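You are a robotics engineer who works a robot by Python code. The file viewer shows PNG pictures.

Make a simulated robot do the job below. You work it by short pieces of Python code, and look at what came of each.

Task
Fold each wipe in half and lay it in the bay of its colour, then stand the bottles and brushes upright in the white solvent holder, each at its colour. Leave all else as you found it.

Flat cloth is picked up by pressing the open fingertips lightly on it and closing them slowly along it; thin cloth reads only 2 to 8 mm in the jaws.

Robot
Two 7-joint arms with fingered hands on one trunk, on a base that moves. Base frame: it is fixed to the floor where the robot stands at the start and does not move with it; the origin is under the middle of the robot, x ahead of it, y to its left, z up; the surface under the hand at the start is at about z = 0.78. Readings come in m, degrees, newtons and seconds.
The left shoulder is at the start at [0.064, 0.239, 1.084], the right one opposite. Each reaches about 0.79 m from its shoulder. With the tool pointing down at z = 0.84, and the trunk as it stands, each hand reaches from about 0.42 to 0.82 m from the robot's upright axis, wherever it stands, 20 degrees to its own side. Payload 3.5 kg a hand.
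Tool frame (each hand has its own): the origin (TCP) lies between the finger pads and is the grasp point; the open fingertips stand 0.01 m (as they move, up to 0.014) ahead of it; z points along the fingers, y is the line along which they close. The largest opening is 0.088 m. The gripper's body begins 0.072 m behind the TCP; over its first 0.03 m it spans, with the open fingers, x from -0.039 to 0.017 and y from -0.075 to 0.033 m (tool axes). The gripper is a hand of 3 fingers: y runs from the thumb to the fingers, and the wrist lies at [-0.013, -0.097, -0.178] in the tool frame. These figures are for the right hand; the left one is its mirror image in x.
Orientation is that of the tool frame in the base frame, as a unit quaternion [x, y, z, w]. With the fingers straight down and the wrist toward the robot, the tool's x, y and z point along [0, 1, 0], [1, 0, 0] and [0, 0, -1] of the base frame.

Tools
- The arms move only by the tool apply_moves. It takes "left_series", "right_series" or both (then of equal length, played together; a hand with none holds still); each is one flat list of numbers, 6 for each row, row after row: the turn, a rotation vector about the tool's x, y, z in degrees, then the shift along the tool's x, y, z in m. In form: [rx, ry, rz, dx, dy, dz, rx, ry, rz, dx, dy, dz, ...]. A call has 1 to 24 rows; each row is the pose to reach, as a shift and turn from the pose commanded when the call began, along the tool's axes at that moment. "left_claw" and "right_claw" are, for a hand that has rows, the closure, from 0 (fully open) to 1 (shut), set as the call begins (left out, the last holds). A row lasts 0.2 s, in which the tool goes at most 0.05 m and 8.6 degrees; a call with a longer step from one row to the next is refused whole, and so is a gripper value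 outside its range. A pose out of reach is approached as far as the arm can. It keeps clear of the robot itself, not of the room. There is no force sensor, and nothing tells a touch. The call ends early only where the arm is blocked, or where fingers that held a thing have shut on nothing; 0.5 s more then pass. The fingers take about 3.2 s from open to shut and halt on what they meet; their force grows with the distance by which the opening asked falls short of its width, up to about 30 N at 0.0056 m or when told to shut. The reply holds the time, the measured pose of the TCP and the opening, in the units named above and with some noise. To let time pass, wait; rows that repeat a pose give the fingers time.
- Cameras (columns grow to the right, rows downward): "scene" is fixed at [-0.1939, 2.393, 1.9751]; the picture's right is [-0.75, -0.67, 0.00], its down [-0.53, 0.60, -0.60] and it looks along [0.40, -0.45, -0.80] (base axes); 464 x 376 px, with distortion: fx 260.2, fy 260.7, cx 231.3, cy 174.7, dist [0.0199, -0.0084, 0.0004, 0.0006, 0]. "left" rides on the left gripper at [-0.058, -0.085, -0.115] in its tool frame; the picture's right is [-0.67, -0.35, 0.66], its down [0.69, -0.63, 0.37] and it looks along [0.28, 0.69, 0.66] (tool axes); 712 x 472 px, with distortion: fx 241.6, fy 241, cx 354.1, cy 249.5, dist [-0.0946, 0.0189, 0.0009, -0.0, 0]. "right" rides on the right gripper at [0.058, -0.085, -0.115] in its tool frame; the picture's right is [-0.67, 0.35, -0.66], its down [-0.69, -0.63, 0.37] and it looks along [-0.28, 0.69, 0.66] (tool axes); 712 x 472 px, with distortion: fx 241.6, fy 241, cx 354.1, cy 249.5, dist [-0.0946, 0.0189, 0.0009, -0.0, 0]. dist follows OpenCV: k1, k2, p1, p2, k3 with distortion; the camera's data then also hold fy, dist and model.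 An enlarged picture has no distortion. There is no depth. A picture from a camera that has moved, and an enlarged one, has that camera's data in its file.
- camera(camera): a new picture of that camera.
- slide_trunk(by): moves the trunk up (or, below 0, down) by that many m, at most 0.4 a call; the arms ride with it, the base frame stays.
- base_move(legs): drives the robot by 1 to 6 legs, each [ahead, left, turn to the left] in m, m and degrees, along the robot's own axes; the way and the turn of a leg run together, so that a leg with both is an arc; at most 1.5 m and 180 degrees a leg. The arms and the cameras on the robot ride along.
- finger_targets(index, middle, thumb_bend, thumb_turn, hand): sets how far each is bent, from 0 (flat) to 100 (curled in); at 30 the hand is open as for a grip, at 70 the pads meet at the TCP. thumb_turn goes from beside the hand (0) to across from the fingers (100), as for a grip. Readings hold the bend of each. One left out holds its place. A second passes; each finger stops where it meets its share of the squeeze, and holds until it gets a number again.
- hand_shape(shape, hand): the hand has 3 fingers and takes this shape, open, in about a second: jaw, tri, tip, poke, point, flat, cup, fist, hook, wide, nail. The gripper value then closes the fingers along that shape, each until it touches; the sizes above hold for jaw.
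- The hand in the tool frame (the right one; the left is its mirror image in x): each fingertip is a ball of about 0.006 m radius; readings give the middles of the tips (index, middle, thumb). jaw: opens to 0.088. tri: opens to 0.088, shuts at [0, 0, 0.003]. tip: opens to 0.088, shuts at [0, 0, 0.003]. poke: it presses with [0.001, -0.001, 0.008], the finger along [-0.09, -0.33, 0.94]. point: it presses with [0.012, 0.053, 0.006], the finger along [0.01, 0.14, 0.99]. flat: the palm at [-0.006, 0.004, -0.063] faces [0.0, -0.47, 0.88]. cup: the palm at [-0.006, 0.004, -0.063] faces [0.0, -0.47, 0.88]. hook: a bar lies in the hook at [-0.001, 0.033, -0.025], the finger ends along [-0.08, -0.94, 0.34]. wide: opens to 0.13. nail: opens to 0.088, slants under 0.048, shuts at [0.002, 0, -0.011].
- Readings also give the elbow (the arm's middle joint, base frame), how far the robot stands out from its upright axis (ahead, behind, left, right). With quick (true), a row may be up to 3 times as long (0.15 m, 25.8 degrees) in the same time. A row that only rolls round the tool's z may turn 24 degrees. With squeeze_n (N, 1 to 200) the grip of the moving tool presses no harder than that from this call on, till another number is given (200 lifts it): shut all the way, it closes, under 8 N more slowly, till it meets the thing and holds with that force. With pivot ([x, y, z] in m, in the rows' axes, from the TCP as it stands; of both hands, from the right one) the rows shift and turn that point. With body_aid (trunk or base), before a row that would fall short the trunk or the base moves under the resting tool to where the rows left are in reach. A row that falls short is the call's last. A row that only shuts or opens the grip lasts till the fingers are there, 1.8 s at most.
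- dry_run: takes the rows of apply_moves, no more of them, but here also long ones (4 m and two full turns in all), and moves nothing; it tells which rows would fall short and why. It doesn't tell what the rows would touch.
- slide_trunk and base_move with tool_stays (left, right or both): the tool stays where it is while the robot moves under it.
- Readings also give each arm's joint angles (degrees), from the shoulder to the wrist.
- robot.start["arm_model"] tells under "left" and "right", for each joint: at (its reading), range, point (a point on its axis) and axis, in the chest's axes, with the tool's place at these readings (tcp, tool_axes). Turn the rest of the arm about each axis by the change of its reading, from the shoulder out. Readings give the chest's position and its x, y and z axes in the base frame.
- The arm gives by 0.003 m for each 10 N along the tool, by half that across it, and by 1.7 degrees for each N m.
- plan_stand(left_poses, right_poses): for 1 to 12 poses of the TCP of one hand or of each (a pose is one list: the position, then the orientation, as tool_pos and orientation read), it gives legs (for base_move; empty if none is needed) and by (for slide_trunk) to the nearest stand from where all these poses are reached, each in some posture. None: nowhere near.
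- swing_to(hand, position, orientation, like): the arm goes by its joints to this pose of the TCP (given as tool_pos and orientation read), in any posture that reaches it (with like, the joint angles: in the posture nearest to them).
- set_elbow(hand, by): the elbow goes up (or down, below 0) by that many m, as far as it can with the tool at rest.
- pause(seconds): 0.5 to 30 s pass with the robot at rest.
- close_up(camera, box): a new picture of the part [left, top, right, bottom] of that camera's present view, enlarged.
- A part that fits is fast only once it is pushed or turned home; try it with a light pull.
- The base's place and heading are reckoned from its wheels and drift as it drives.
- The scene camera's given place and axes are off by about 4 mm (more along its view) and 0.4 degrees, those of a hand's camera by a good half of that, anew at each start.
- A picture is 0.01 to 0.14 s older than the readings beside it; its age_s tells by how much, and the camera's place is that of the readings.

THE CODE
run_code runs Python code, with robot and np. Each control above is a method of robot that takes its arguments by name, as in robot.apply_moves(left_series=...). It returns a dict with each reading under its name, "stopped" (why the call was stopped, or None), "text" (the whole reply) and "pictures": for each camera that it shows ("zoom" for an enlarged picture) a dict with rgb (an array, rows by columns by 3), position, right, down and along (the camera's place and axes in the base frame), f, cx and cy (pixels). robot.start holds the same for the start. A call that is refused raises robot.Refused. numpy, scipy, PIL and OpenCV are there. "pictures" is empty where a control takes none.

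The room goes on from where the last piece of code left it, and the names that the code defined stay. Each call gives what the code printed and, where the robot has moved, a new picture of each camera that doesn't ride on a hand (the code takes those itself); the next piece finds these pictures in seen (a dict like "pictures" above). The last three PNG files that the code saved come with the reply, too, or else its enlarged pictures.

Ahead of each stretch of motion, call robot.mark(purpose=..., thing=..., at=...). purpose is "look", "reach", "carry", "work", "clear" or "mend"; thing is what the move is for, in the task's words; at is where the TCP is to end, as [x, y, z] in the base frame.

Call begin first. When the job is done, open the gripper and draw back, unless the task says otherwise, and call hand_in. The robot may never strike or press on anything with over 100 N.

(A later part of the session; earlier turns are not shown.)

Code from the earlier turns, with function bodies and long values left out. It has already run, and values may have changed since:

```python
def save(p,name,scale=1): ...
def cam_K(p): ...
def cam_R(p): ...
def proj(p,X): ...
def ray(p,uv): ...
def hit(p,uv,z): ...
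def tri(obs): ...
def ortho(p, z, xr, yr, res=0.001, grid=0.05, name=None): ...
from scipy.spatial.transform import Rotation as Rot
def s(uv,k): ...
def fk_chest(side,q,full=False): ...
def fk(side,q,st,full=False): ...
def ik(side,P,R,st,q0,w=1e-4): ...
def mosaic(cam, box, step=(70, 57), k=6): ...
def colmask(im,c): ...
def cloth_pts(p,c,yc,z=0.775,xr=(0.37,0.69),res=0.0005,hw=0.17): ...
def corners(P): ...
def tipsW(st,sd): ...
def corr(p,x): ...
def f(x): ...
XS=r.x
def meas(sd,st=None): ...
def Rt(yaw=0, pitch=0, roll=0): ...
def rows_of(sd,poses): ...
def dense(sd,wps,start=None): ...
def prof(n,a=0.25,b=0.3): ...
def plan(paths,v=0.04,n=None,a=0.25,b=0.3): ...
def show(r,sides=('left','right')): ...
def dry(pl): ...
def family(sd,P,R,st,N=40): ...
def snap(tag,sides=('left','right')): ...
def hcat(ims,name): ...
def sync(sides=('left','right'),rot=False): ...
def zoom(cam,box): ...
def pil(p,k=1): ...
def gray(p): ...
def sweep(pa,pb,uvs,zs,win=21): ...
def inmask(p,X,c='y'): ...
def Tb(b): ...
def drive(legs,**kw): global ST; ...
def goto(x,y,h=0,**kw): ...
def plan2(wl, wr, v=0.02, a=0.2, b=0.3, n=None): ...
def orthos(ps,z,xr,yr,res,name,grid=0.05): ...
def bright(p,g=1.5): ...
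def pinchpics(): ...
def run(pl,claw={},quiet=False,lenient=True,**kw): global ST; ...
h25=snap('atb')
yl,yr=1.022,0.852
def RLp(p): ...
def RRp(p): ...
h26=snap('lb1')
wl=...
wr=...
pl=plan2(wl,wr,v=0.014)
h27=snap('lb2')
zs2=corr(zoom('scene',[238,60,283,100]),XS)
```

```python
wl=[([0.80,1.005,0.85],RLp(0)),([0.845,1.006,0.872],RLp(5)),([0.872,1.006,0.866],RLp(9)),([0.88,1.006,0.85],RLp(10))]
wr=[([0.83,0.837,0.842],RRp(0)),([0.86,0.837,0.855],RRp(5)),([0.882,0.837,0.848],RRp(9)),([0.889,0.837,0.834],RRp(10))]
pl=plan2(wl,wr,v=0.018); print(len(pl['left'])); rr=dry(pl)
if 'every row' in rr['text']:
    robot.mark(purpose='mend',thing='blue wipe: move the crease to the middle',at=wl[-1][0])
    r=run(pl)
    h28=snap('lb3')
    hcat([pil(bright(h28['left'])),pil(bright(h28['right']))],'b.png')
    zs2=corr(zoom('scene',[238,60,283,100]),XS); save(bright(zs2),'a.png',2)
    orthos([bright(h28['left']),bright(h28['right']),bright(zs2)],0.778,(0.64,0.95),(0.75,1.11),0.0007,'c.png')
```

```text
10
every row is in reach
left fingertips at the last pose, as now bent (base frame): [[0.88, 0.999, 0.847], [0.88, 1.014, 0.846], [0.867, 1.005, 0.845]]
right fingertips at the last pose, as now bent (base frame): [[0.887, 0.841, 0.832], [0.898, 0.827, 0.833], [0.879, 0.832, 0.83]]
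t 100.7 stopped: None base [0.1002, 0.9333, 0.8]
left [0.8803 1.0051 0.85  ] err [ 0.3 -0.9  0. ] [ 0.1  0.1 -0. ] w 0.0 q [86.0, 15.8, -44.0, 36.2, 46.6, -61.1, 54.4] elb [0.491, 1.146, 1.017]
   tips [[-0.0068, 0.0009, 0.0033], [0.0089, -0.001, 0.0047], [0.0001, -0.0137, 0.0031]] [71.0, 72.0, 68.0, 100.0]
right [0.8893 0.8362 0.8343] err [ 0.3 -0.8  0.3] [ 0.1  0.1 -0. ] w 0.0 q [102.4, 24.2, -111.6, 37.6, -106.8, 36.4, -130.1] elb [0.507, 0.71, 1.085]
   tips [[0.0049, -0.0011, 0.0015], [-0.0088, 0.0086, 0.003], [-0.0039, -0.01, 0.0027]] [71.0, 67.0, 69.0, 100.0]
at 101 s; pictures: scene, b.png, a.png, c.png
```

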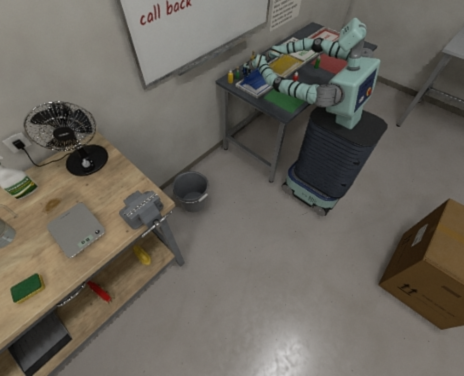

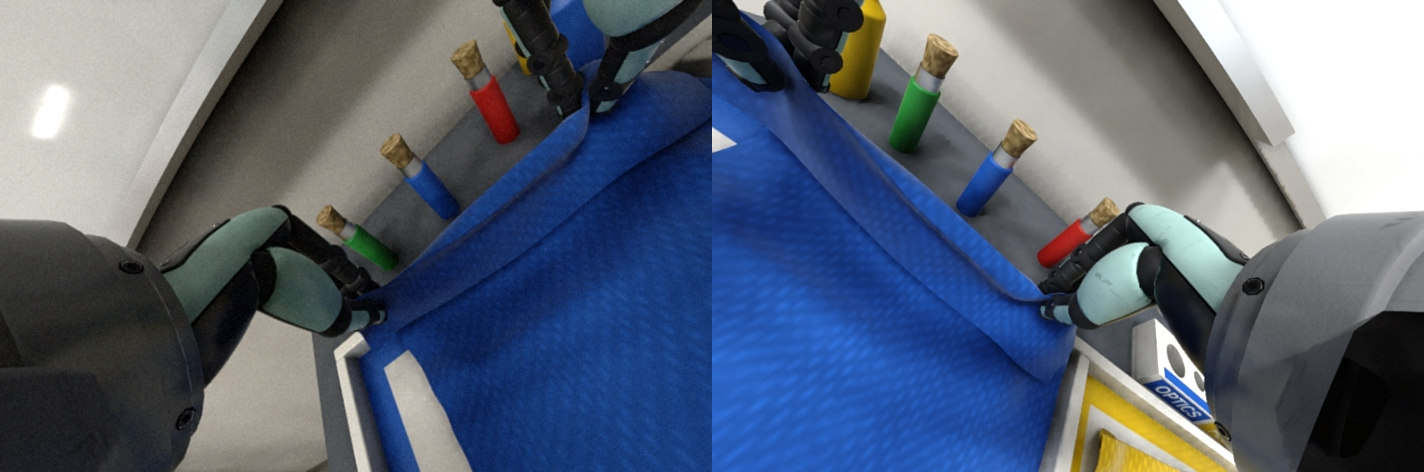

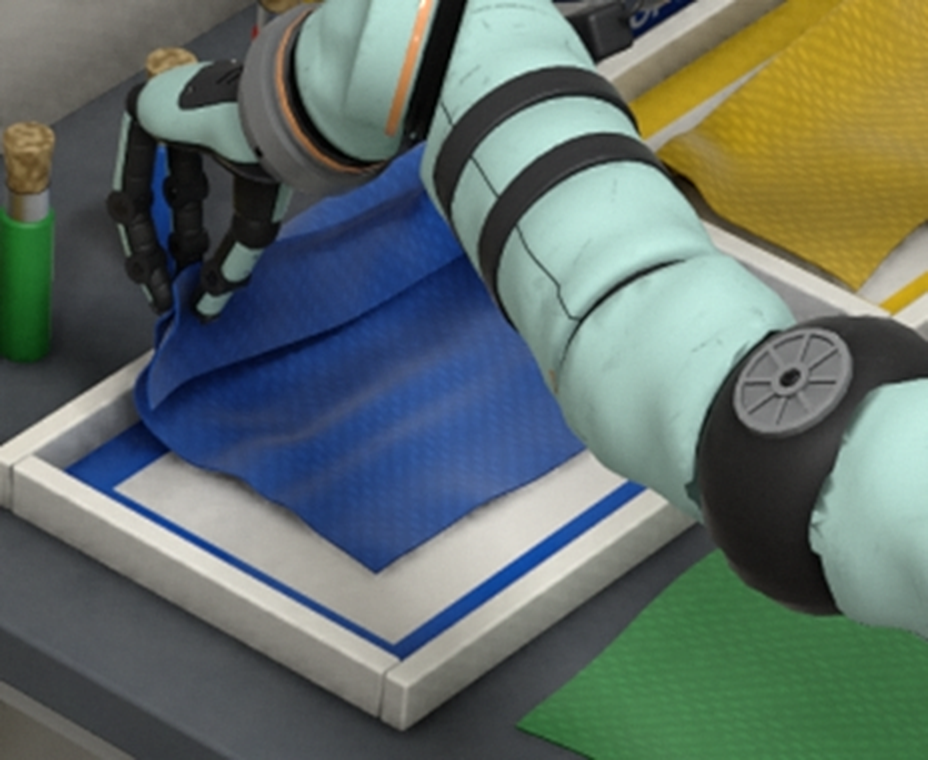

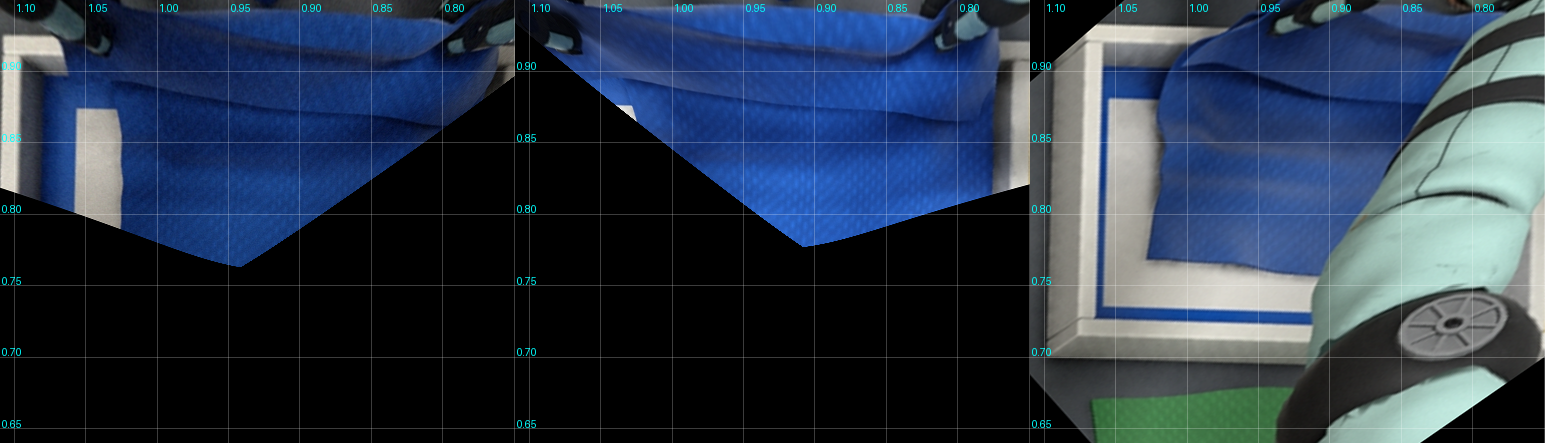

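```python
wl=[([0.868,1.003,0.838],RLp(6)),([0.848,1.0,0.83],RLp(0)),([0.826,0.998,0.825],RLp(-6))]
wr=[([0.88,0.836,0.826],RRp(6)),([0.865,0.834,0.822],RRp(2)),([0.846,0.833,0.82],RRp(-2))]
pl=plan2(wl,wr,v=0.013); print(len(pl['left'])); rr=dry(pl)
def look3(box,xr,yr,z=0.778):
    h=snap('look')
    hcat([pil(bright(h['left'])),pil(bright(h['right']))],'b.png')
    zs=corr(zoom('scene',box),XS); save(bright(zs),'a.png',2)
    orthos([bright(h['left']),bright(h['right']),bright(zs)],z,xr,yr,0.0007,'c.png')
    h['scene']=zs; return h
if 'every row' in rr['text']:
    robot.mark(purpose='work',thing='blue wipe: fold the upper half back over the lower',at=wl[-1][0])
    r=run(pl)
    h29=look3([238,60,283,100],(0.64,0.95),(0.75,1.11))
```

```text
9
every row is in reach
left fingertips at the last pose, as now bent (base frame): [[0.826, 0.991, 0.822], [0.825, 1.006, 0.821], [0.812, 0.997, 0.824]]
right fingertips at the last pose, as now bent (base frame): [[0.844, 0.837, 0.819], [0.854, 0.823, 0.817], [0.836, 0.828, 0.817]]
t 103.6 stopped: None base [0.1002, 0.9333, 0.8]
left [0.8256 0.9968 0.8248] err [-0.4 -1.2 -0.2] [ 0.1 -0.2  0. ] w 0.0 q [84.0, 14.7, -38.8, 40.0, 58.0, -81.0, 56.3] elb [0.488, 1.145, 1.007]
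   tips [[-0.0068, 0.0009, 0.0033], [0.0089, -0.001, 0.0047], [0.0001, -0.0137, 0.0031]] [71.0, 72.0, 68.0, 100.0]
right [0.8454 0.8315 0.82  ] err [-0.6 -1.5  0. ] [ 0.2 -0.2  0.2] w 0.0 q [103.4, 29.1, -109.4, 46.1, -99.5, 45.4, -140.4] elb [0.507, 0.688, 1.099]
   tips [[0.0049, -0.0011, 0.0015], [-0.0088, 0.0086, 0.003], [-0.0039, -0.01, 0.0027]] [71.0, 67.0, 69.0, 100.0]
at 104 s; pictures: scene, b.png, a.png, c.png
```

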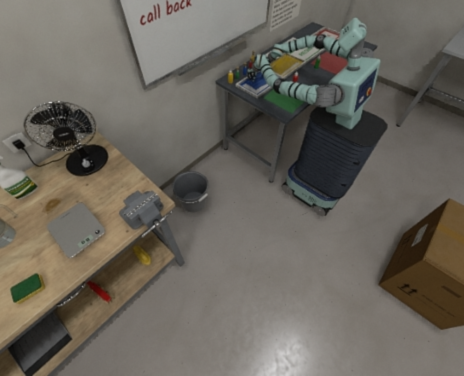

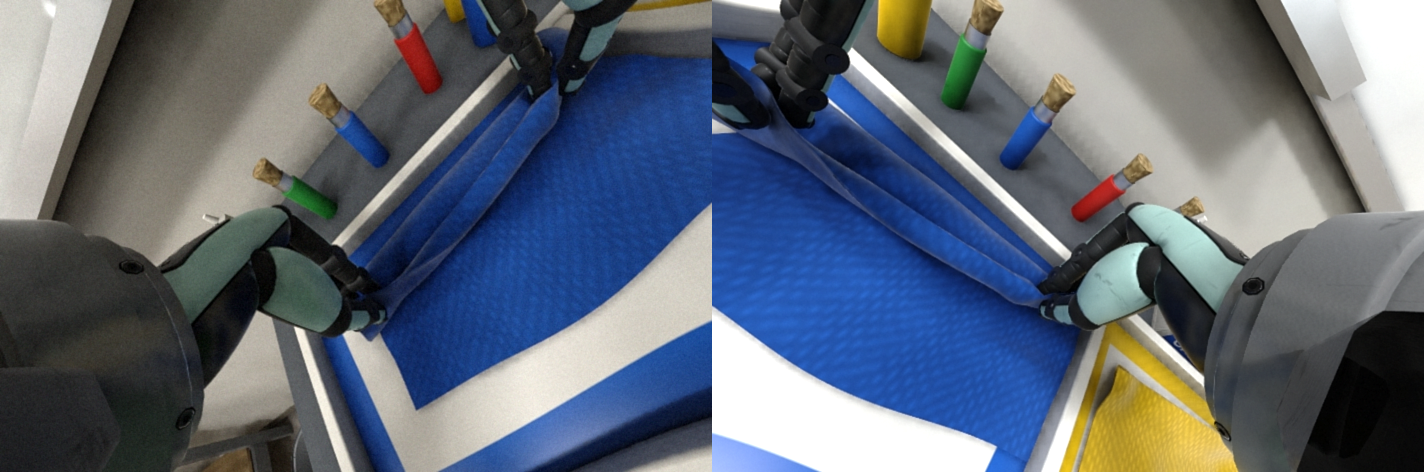

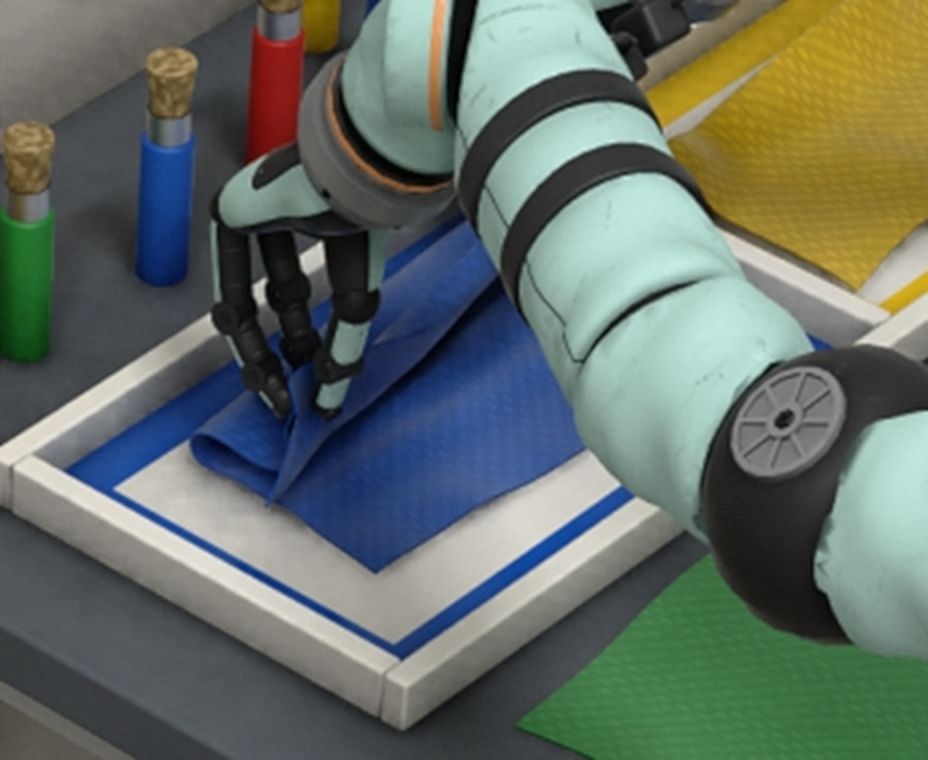

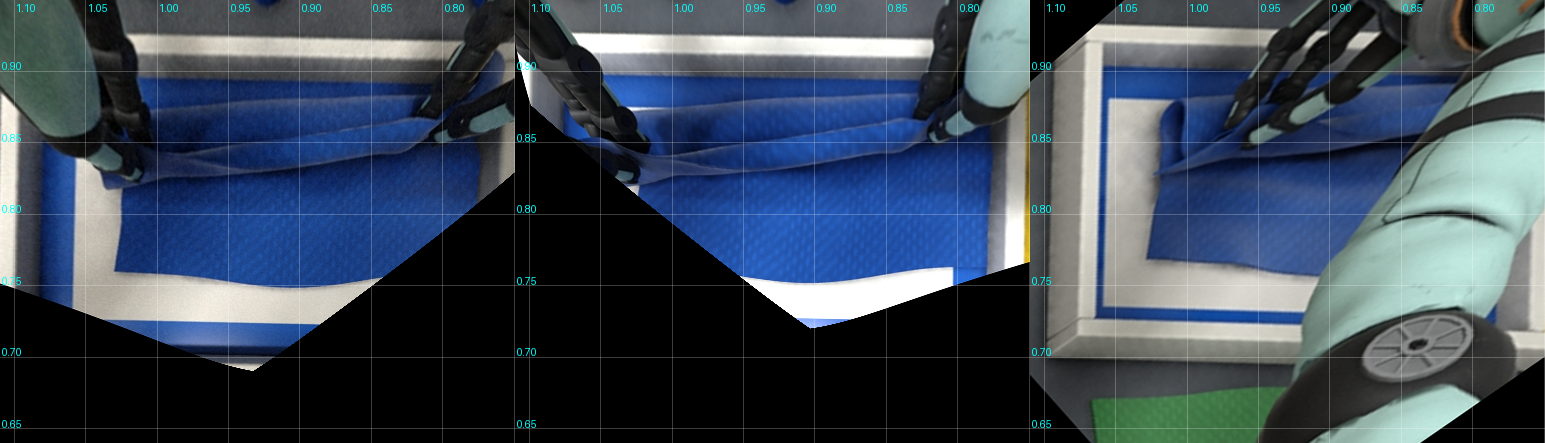

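```python
for p in(-20,-28,-35):
    print(p); dry(plan2([([0.815,0.998,0.832],RLp(p))],[([0.825,0.833,0.83],RRp(p))],n=5))
q=lambda R:[float(v) for v in Rot.from_matrix(R).as_quat()]
print(robot.plan_stand(left_poses=[[0.815,0.998,0.832]+q(RLp(-35)),[0.82,0.998,0.80]+q(RLp(-35))],right_poses=[[0.825,0.833,0.83]+q(RRp(-35)),[0.83,0.833,0.80]+q(RRp(-35))])['text'])
save(bright(corr(zoom('scene',[246,74,268,92]),XS),1.8),'a.png',1.6)
hcat([pil(bright(zoom('left',[350,130,560,350]),1.8)),pil(bright(zoom('right',[40,90,350,330]),1.6))],'b.png')
```

```text
-20
left hand would fall short: row 4, 5 (row 4: the arm is stretched; short by 0.003 m and 5.0 degrees; the last pose is in reach with the trunk moved by -0.15 m; with body_aid the robot looks for a place from which the rows are in reach)
right hand would fall short: row 4, 5 (row 4: joint 7 at its end (1 is at the shoulder); short by 0.003 m and 3.0 degrees; the last pose is in reach with the trunk moved by -0.15 m; with body_aid the robot looks for a place from which the rows are in reach)
left fingertips at the last pose, as now bent (base frame): [[0.814, 0.991, 0.829], [0.813, 1.006, 0.829], [0.801, 0.997, 0.834]]
right fingertips at the last pose, as now bent (base frame): [[0.822, 0.837, 0.829], [0.832, 0.823, 0.824], [0.814, 0.828, 0.831]]
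-28
left hand would fall short: row 3, 4, 5 (row 3: the arm is stretched; short by 0.003 m and 7.0 degrees; the last pose is in reach with the trunk moved by -0.1 m; with body_aid the robot looks for a place from which the rows are in reach)
right hand would fall short: row 3, 4, 5 (row 3: joint 7 at its end (1 is at the shoulder); short by 0.004 m and 6.0 degrees; the last pose is in reach with the trunk moved by -0.1 m; with body_aid the robot looks for a place from which the rows are in reach)
left fingertips at the last pose, as now bent (base frame): [[0.813, 0.991, 0.829], [0.812, 1.006, 0.829], [0.801, 0.997, 0.836]]
right fingertips at the last pose, as now bent (base frame): [[0.822, 0.837, 0.83], [0.831, 0.823, 0.823], [0.814, 0.828, 0.832]]
-35
left hand would fall short: row 2, 3, 4, 5 (row 2: the arm is stretched; short by 0.001 m and 5.0 degrees; the last pose is in reach with the trunk moved by -0.15 m; with body_aid the robot looks for a place from which the rows are in reach)
right hand would fall short: row 3, 4, 5 (row 3: joint 7 at its end (1 is at the shoulder); short by 0.005 m and 11.0 degrees; the last pose is in reach with the trunk moved by -0.15 m; with body_aid the robot looks for a place from which the rows are in reach)
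left fingertips at the last pose, as now bent (base frame): [[0.813, 0.991, 0.83], [0.812, 1.006, 0.829], [0.802, 0.997, 0.838]]
right fingertips at the last pose, as now bent (base frame): [[0.822, 0.837, 0.83], [0.83, 0.823, 0.822], [0.815, 0.828, 0.833]]
legs: [[0.075, -0.075, 0.0]]
by: -0.1
at 104 s; pictures: scene, a.png, b.png
```

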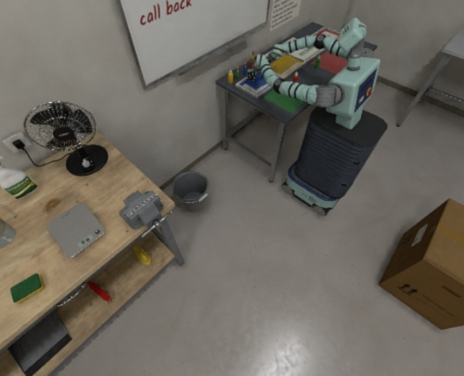

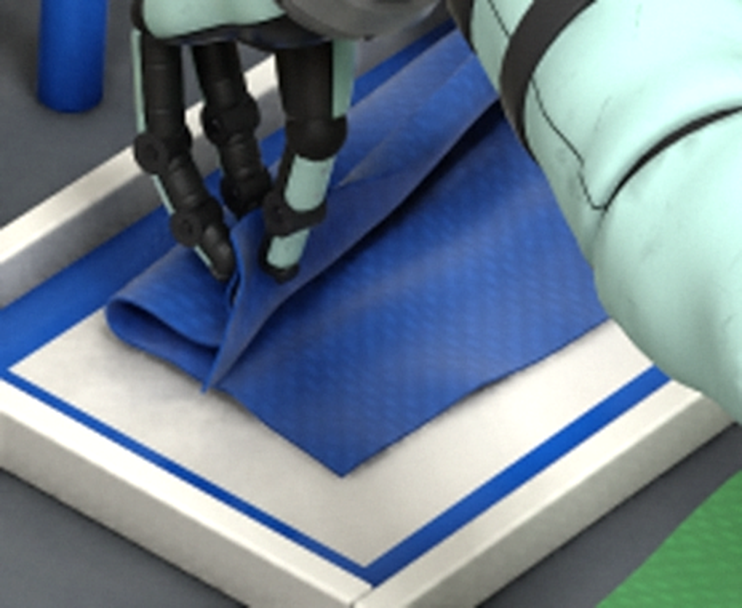

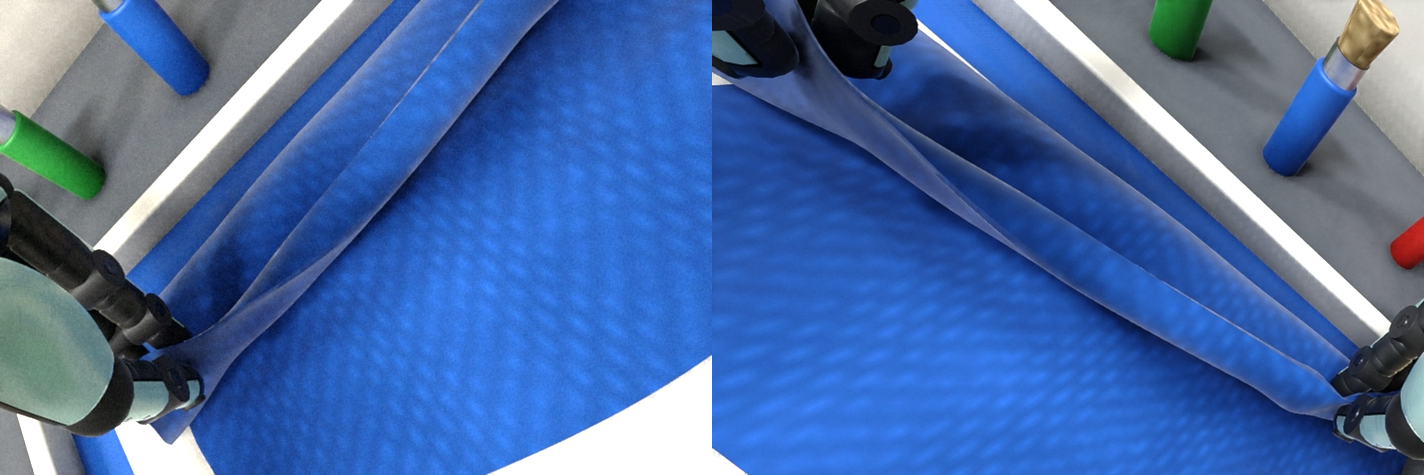

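```python
robot.mark(purpose='mend',thing='blue wipe: lower the trunk to tip the hands back',at=list(meas('left')[0]))
r=robot.slide_trunk(by=-0.14,tool_stays='both'); ST=r; show(r); print(r['chest position'],r['chest axes'],r['stands out'],r['trunk travel left (down, up)'])
sync(rot=True)
for p in(-20,-28,-35):
    print(p); dry(plan2([([0.84,0.998,0.85],RLp(p*0.6)),([0.81,0.998,0.84],RLp(p)),([0.815,0.998,0.80],RLp(p))],[([0.85,0.833,0.85],RRp(p*0.6)),([0.815,0.833,0.842],RRp(p)),([0.825,0.833,0.80],RRp(p))],n=10))
```

```text
t 107.1 stopped: None base [0.1002, 0.9333, 0.8]
left [0.8244 0.9968 0.827 ] err [-1.6 -1.2  2. ] [ 0.1 -0.3  0.1] w 0.0 q [102.7, 28.9, -30.4, 73.9, 83.8, -127.6, 86.6] elb [0.571, 1.189, 0.869]
   tips [[-0.0068, 0.0009, 0.0033], [0.0089, -0.001, 0.0047], [0.0001, -0.0137, 0.0031]] [71.0, 72.0, 68.0, 100.0]
right [0.8444 0.8316 0.8221] err [-1.6 -1.4  2.1] [ 0.2 -0.3  0.1] w 0.0 q [143.2, 52.1, -113.3, 79.5, -103.6, 61.6, -134.1] elb [0.535, 0.624, 1.06]
   tips [[0.0049, -0.0011, 0.0015], [-0.0088, 0.0086, 0.003], [-0.0039, -0.01, 0.0027]] [71.0, 67.0, 69.0, 100.0]
[0.2178, 0.9332, 0.9167] [[0.8846, 0.011, -0.4663], [-0.0123, 0.9999, 0.0002], [0.4663, 0.0055, 0.8846]] [0.78, 0.25, 0.33, 0.39] [-0.026, 0.429]
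-20
every row is in reach
left fingertips at the last pose, as now bent (base frame): [[0.815, 0.992, 0.795], [0.814, 1.007, 0.795], [0.802, 0.998, 0.8]]
right fingertips at the last pose, as now bent (base frame): [[0.824, 0.838, 0.797], [0.833, 0.824, 0.792], [0.816, 0.83, 0.799]]
-28
right hand would fall short: row 6, 7 (row 6: joint 7 at its end (1 is at the shoulder); short by 0.004 m and 1.0 degrees; another posture of the arm reaches the last pose; with body_aid the robot looks for a place from which the rows are in reach)
left fingertips at the last pose, as now bent (base frame): [[0.815, 0.992, 0.796], [0.814, 1.007, 0.795], [0.803, 0.998, 0.802]]
right fingertips at the last pose, as now bent (base frame): [[0.824, 0.838, 0.798], [0.832, 0.824, 0.791], [0.816, 0.829, 0.8]]
-35
left hand would fall short: row 7 (row 7: the arm is stretched; short by 0.006 m and 3.0 degrees; another posture of the arm reaches the last pose; with body_aid the robot looks for a place from which the rows are in reach)
right hand would fall short: row 5, 6, 7, 8, 9, 10 (row 5: joint 7 at its end (1 is at the shoulder); short by 0.001 m and 4.0 degrees; another posture of the arm reaches the last pose; with body_aid the robot looks for a place from which the rows are in reach)
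left fingertips at the last pose, as now bent (base frame): [[0.815, 0.992, 0.796], [0.814, 1.007, 0.795], [0.803, 0.998, 0.804]]
right fingertips at the last pose, as now bent (base frame): [[0.824, 0.838, 0.798], [0.832, 0.825, 0.79], [0.816, 0.829, 0.801]]
at 107 s; pictures: scene
```

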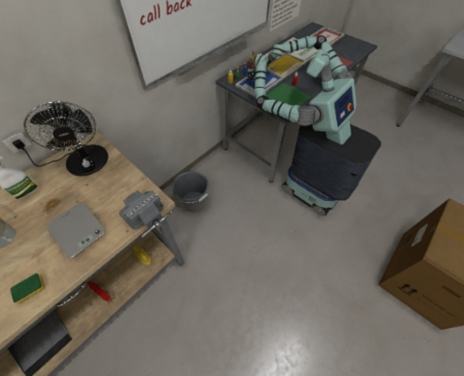

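```python
wl=[([0.835,0.998,0.842],RLp(-15)),([0.825,0.998,0.848],RLp(-28))]
wr=[([0.85,0.831,0.84],RRp(-13)),([0.835,0.83,0.848],RRp(-25))]
pl=plan2(wl,wr,v=0.025); rr=dry(pl)
if 'every row' in rr['text']:
    robot.mark(purpose='mend',thing='blue wipe: free the flap and point it outward',at=wl[-1][0])
    r=run(pl)
    h30=look3([238,60,283,100],(0.64,0.95),(0.75,1.11))
```

```text
right hand would fall short: row 6, 7 (row 6: joint 7 at its end (1 is at the shoulder); short by 0.004 m and 2.0 degrees; another posture of the arm reaches the last pose; with body_aid the robot looks for a place from which the rows are in reach)
left fingertips at the last pose, as now bent (base frame): [[0.825, 0.992, 0.843], [0.824, 1.007, 0.843], [0.813, 0.998, 0.85]]
right fingertips at the last pose, as now bent (base frame): [[0.834, 0.835, 0.846], [0.843, 0.821, 0.839], [0.826, 0.827, 0.848]]
at 108 s; pictures: scene
```

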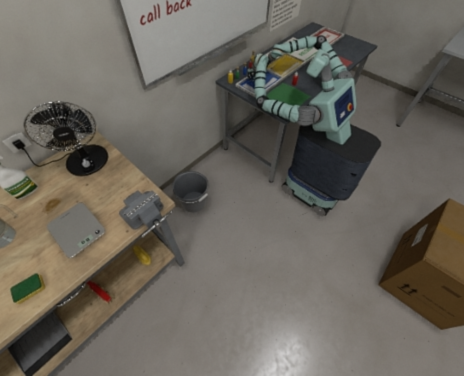

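```python
wl=[([0.835,0.998,0.842],RLp(-14)),([0.825,0.998,0.848],RLp(-27))]
wr=[([0.85,0.831,0.84],RRp(-11)),([0.833,0.83,0.848],RRp(-21))]
pl=plan2(wl,wr,v=0.025); rr=dry(pl)
if 'every row' in rr['text']:
    robot.mark(purpose='mend',thing='blue wipe: free the flap and point it outward',at=wl[-1][0])
    r=run(pl)
    h30=look3([238,60,283,100],(0.64,0.95),(0.75,1.11))
```

```text
every row is in reach
left fingertips at the last pose, as now bent (base frame): [[0.825, 0.992, 0.843], [0.824, 1.007, 0.843], [0.813, 0.998, 0.85]]
right fingertips at the last pose, as now bent (base frame): [[0.832, 0.835, 0.845], [0.842, 0.821, 0.84], [0.824, 0.827, 0.847]]
t 110.3 stopped: None base [0.1002, 0.9333, 0.8]
left [0.8269 0.9977 0.8462] err [ 1.9 -0.3 -1.8] [-0.3  0.1 -0. ] w 0.0 q [119.8, 20.2, -27.4, 32.9, 93.9, -134.7, 75.8] elb [0.571, 1.121, 0.949]
   tips [[-0.0068, 0.0009, 0.0033], [0.0089, -0.001, 0.0047], [0.0001, -0.0137, 0.0031]] [71.0, 72.0, 68.0, 100.0]
right [0.8345 0.8305 0.8464] err [ 1.5  0.5 -1.6] [-0.2  0.1 -0.2] w 0.0 q [141.4, 43.3, -111.0, 54.5, -86.3, 85.9, -167.3] elb [0.55, 0.667, 1.05]
   tips [[0.0049, -0.0011, 0.0015], [-0.0088, 0.0086, 0.003], [-0.0039, -0.01, 0.0027]] [71.0, 67.0, 69.0, 100.0]
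at 110 s; pictures: scene, b.png, a.png, c.png
```

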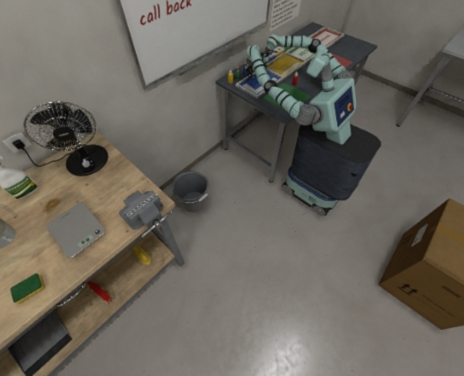

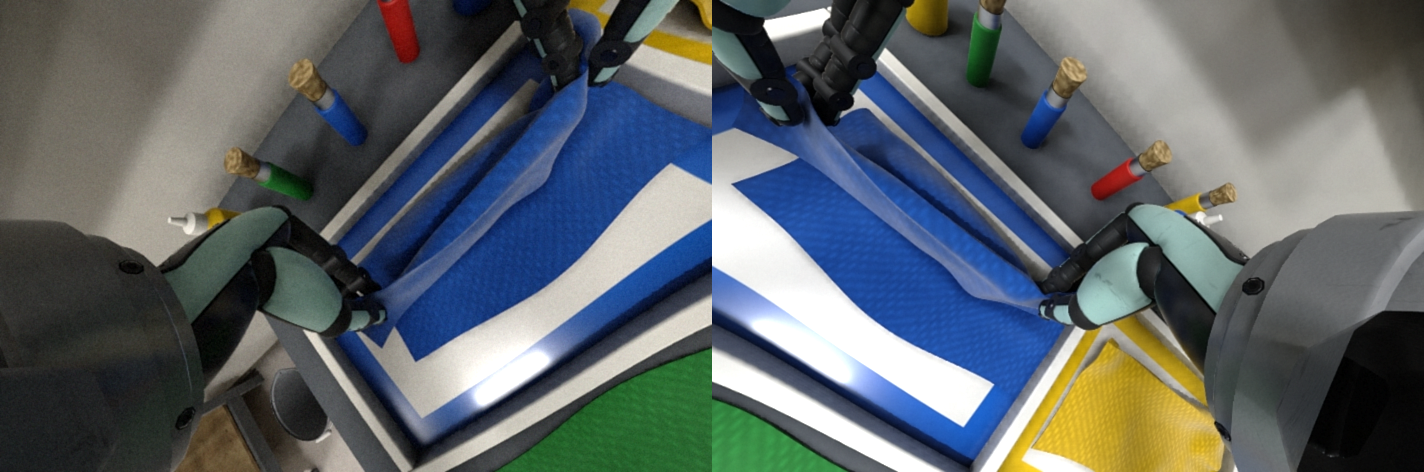

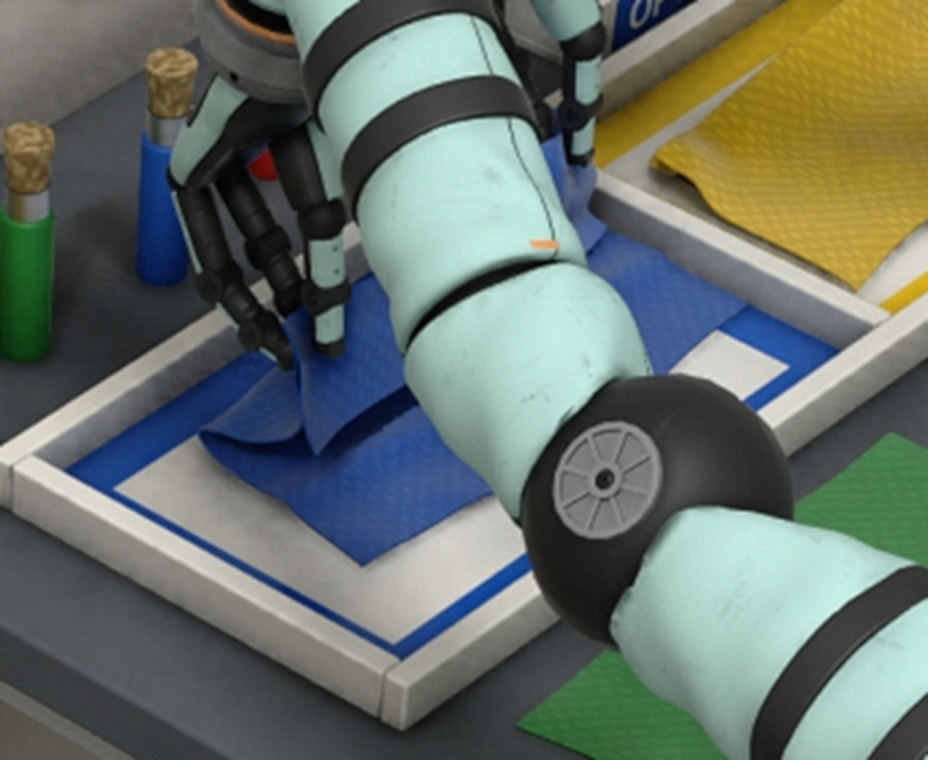

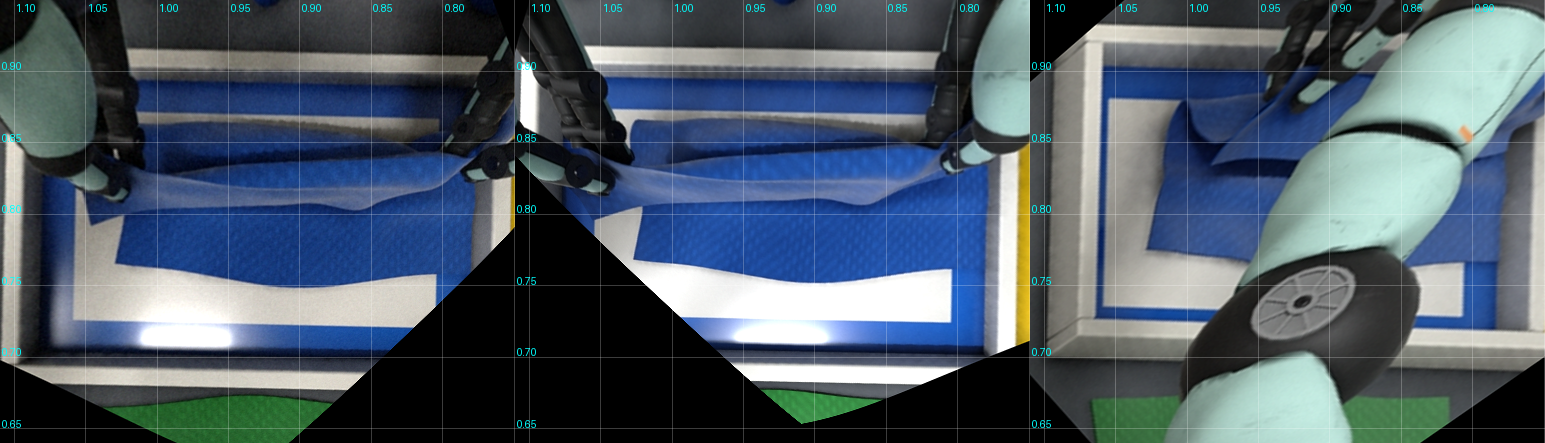

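```python
wl=[([0.80,0.997,0.838],RLp(-27)),([0.793,0.996,0.822],RLp(-27)),([0.802,0.996,0.809],RLp(-22)),([0.817,0.996,0.802],RLp(-15))]
wr=[([0.802,0.829,0.845],RRp(-22)),([0.792,0.829,0.83],RRp(-22)),([0.805,0.829,0.812],RRp(-19)),([0.823,0.829,0.802],RRp(-13))]
pl=plan2(wl,wr,v=0.012); rr=dry(pl)
if 'every row' in rr['text']:
    robot.mark(purpose='work',thing='blue wipe: lay the upper half down, edge on edge',at=wl[-1][0])
    r=run(pl)
    h31=look3([238,60,283,100],(0.64,0.95),(0.75,1.11))
```

```text
every row is in reach
left fingertips at the last pose, as now bent (base frame): [[0.817, 0.99, 0.797], [0.817, 1.005, 0.796], [0.804, 0.996, 0.801]]
right fingertips at the last pose, as now bent (base frame): [[0.822, 0.834, 0.799], [0.832, 0.82, 0.795], [0.814, 0.826, 0.799]]
t 113.4 stopped: None base [0.1002, 0.9333, 0.8]
left [0.8161 0.9964 0.7994] err [-0.9  0.4 -2.6] [-0.2  0.3 -0.3] w 0.0 q [103.2, 27.0, -30.5, 66.5, 90.6, -131.3, 86.7] elb [0.572, 1.179, 0.868]
   tips [[-0.0068, 0.0009, 0.0033], [0.0089, -0.001, 0.0047], [0.0001, -0.0137, 0.0031]] [71.0, 72.0, 68.0, 100.0]
right [0.824  0.8292 0.8003] err [ 1.   0.2 -1.7] [0.1 0.4 0. ] w 0.0 q [139.9, 50.6, -111.0, 74.2, -94.6, 70.0, -146.8] elb [0.544, 0.629, 1.046]
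   tips [[0.0049, -0.0011, 0.0015], [-0.0088, 0.0086, 0.003], [-0.0039, -0.0113, 0.0028]] [71.0, 67.0, 69.0, 100.0]
at 113 s; pictures: scene, b.png, a.png, c.png
```

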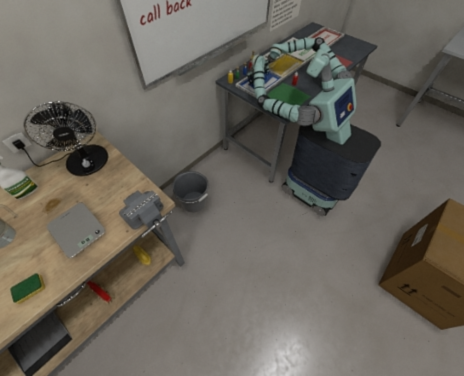

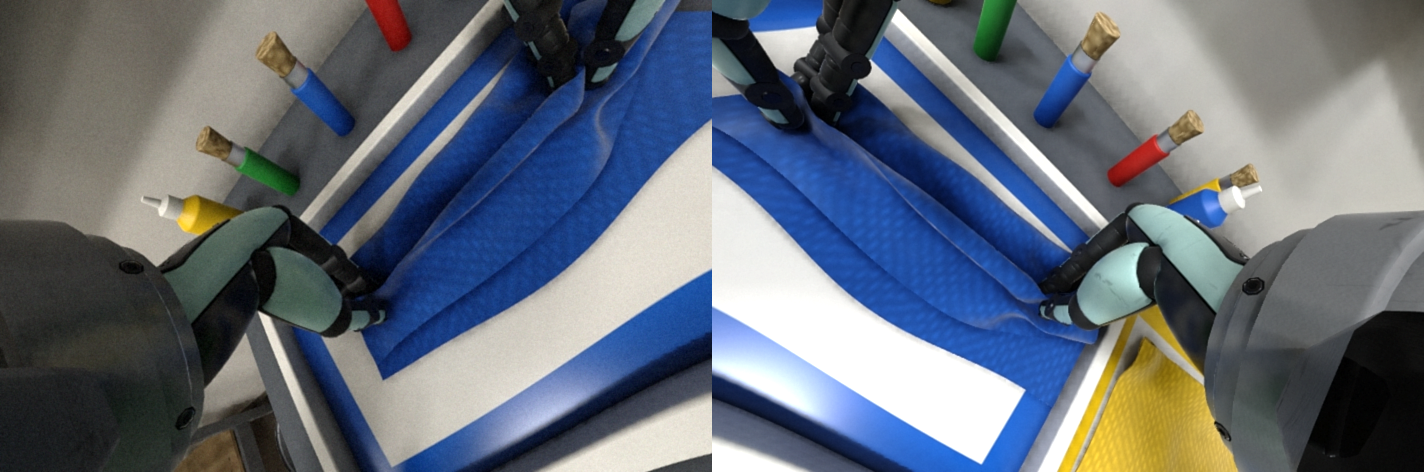

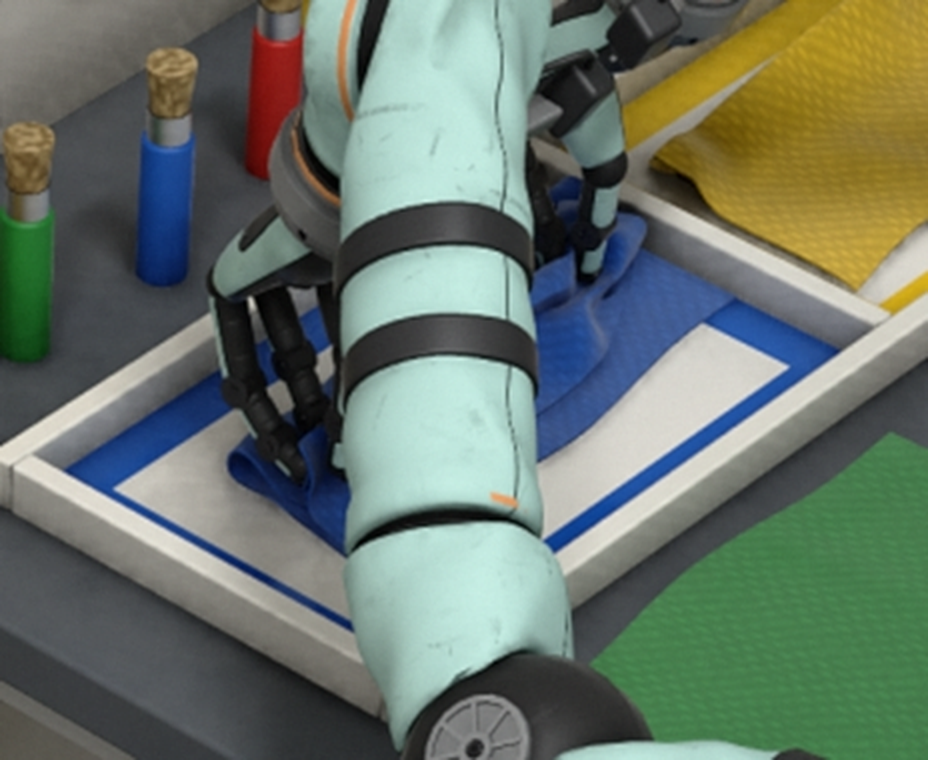

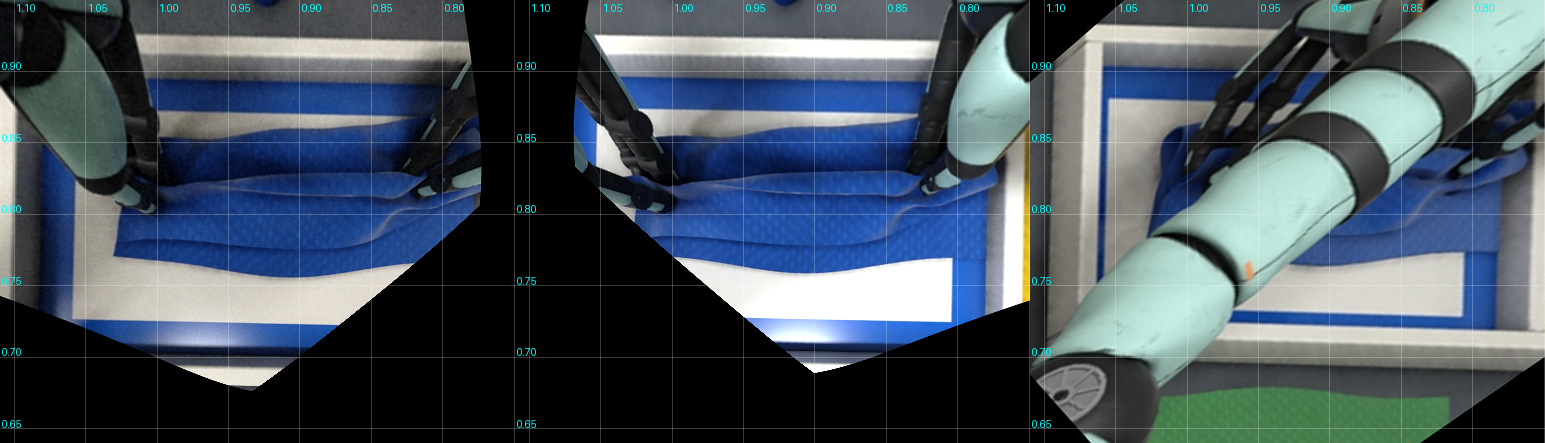

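```python
sync(rot=False)
wl=[([0.815,1.0,0.86],RLp(-12)),([0.785,1.012,0.935],RLp(-5)),([0.755,1.018,0.958],RLp(-2))]
wr=[([0.82,0.833,0.853],RRp(-10)),([0.785,0.845,0.922],RRp(-4)),([0.753,0.85,0.943],RRp(-2))]
pl=plan2(wl,wr,v=0.025); rr=dry(pl)
if 'every row' in rr['text']:
    robot.mark(purpose='mend',thing='blue wipe: lay the lower half anew',at=wl[-1][0])
    r=run(pl)
    h32=look3([238,55,288,100],(0.64,0.95),(0.75,1.11))
```

```text
every row is in reach
left fingertips at the last pose, as now bent (base frame): [[0.758, 1.012, 0.956], [0.757, 1.027, 0.955], [0.744, 1.018, 0.957]]
right fingertips at the last pose, as now bent (base frame): [[0.752, 0.856, 0.942], [0.763, 0.841, 0.939], [0.743, 0.847, 0.94]]
t 116.7 stopped: None base [0.1002, 0.9333, 0.8]
left [0.7583 1.0178 0.9585] err [ 3.3 -0.2  0.5] [-0.2  0.4 -0.1] w 0.0 q [118.7, 44.0, -39.4, 85.6, 115.7, -141.4, 107.6] elb [0.562, 1.238, 0.97]
   tips [[-0.0068, 0.0009, 0.0033], [0.0089, -0.001, 0.0047], [0.0001, -0.0137, 0.0031]] [71.0, 72.0, 68.0, 100.0]
right [0.7542 0.8506 0.9426] err [ 1.2  0.6 -0.4] [-0.2  0.7  0. ] w 0.0 q [157.0, 59.1, -105.2, 91.6, -105.6, 83.4, -137.9] elb [0.488, 0.6, 1.116]
   tips [[0.0049, -0.0011, 0.0015], [-0.0088, 0.0086, 0.003], [-0.0039, -0.0113, 0.0028]] [71.0, 67.0, 69.0, 100.0]
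at 117 s; pictures: scene, b.png, a.png, c.png
```

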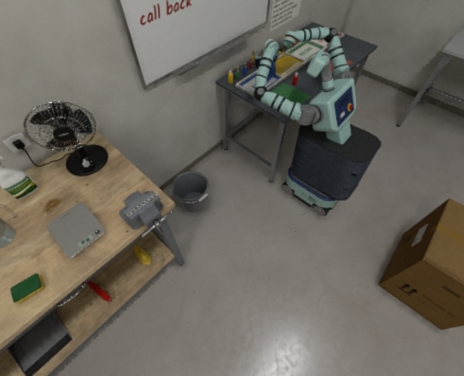

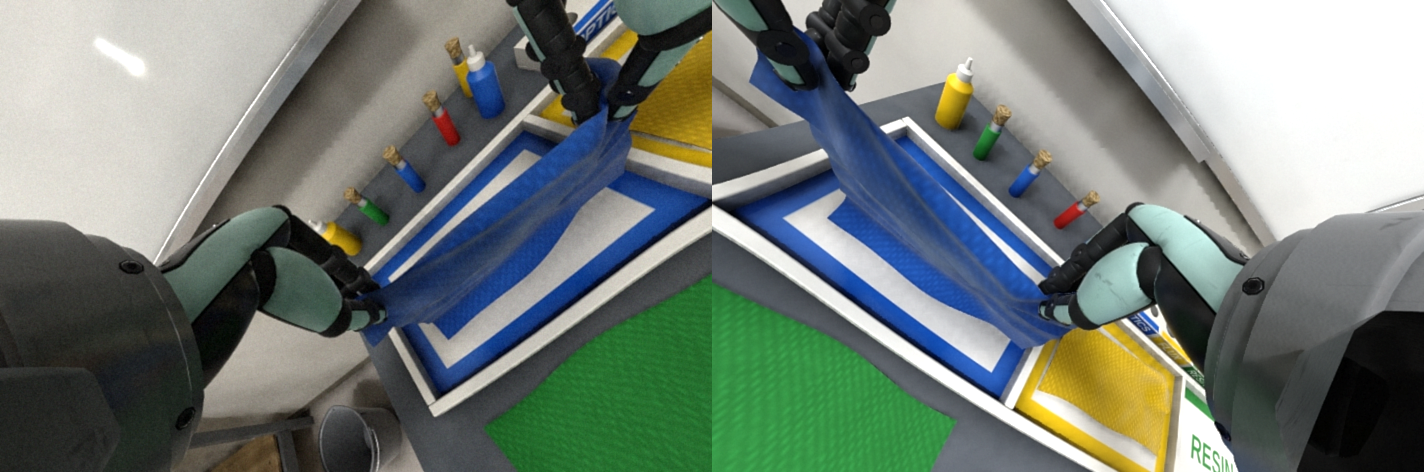

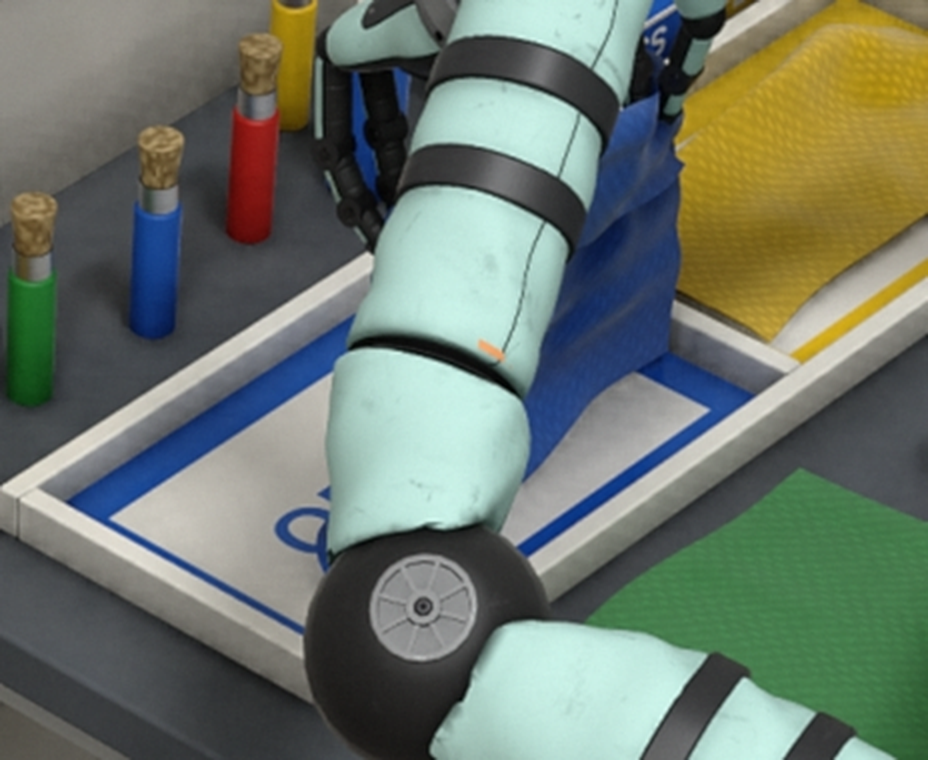

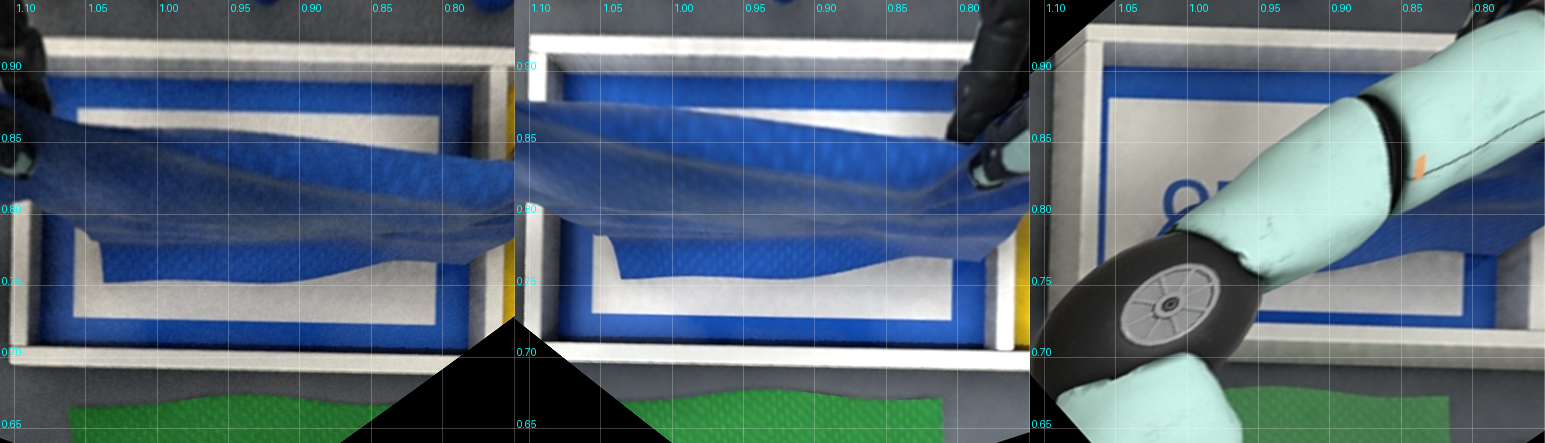

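```python
wl=[([0.735,1.02,0.968],RLp(0)),([0.72,1.022,0.962],RLp(0)),([0.745,1.023,0.94],RLp(0)),([0.80,1.023,0.90],RLp(0)),([0.84,1.02,0.868],RLp(0)),([0.848,1.017,0.848],RLp(-2))]
wr=[([0.73,0.852,0.956],RRp(0)),([0.715,0.854,0.95],RRp(0)),([0.74,0.855,0.926],RRp(0)),([0.797,0.855,0.886],RRp(0)),([0.838,0.852,0.853],RRp(0)),([0.85,0.849,0.835],RRp(-2))]
pl=plan2(wl,wr,v=0.018); rr=dry(pl)
if 'every row' in rr['text']:
    robot.mark(purpose='work',thing='blue wipe: lay its lower half in the blue bay',at=wl[-1][0])
    r=run(pl)
    h33=look3([238,60,283,100],(0.64,0.95),(0.75,1.11))
```

```text
every row is in reach
left fingertips at the last pose, as now bent (base frame): [[0.85, 1.01, 0.845], [0.85, 1.025, 0.844], [0.837, 1.017, 0.846]]
right fingertips at the last pose, as now bent (base frame): [[0.849, 0.854, 0.833], [0.859, 0.84, 0.831], [0.839, 0.846, 0.832]]
t 120.5 stopped: None base [0.1002, 0.9333, 0.8]
left [0.8514 1.0162 0.8482] err [ 3.4 -0.8  0.2] [-0.1  0.2 -0.1] w 0.0 q [106.2, 32.8, -33.6, 69.5, 81.4, -118.3, 78.9] elb [0.572, 1.202, 0.893]
   tips [[-0.0068, 0.0009, 0.0033], [0.0089, -0.001, 0.0047], [0.0001, -0.0137, 0.0031]] [71.0, 72.0, 68.0, 100.0]
right [0.8504 0.8494 0.8345] err [ 0.4  0.4 -0.5] [ 0.2  0.1 -0.1] w 0.0 q [135.7, 50.6, -98.2, 74.9, -114.1, 73.6, -139.6] elb [0.549, 0.627, 1.033]
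   tips [[0.0049, -0.0011, 0.0015], [-0.0088, 0.0086, 0.003], [-0.0039, -0.0113, 0.0028]] [71.0, 67.0, 69.0, 100.0]
at 120 s; pictures: scene, b.png, a.png, c.png
```

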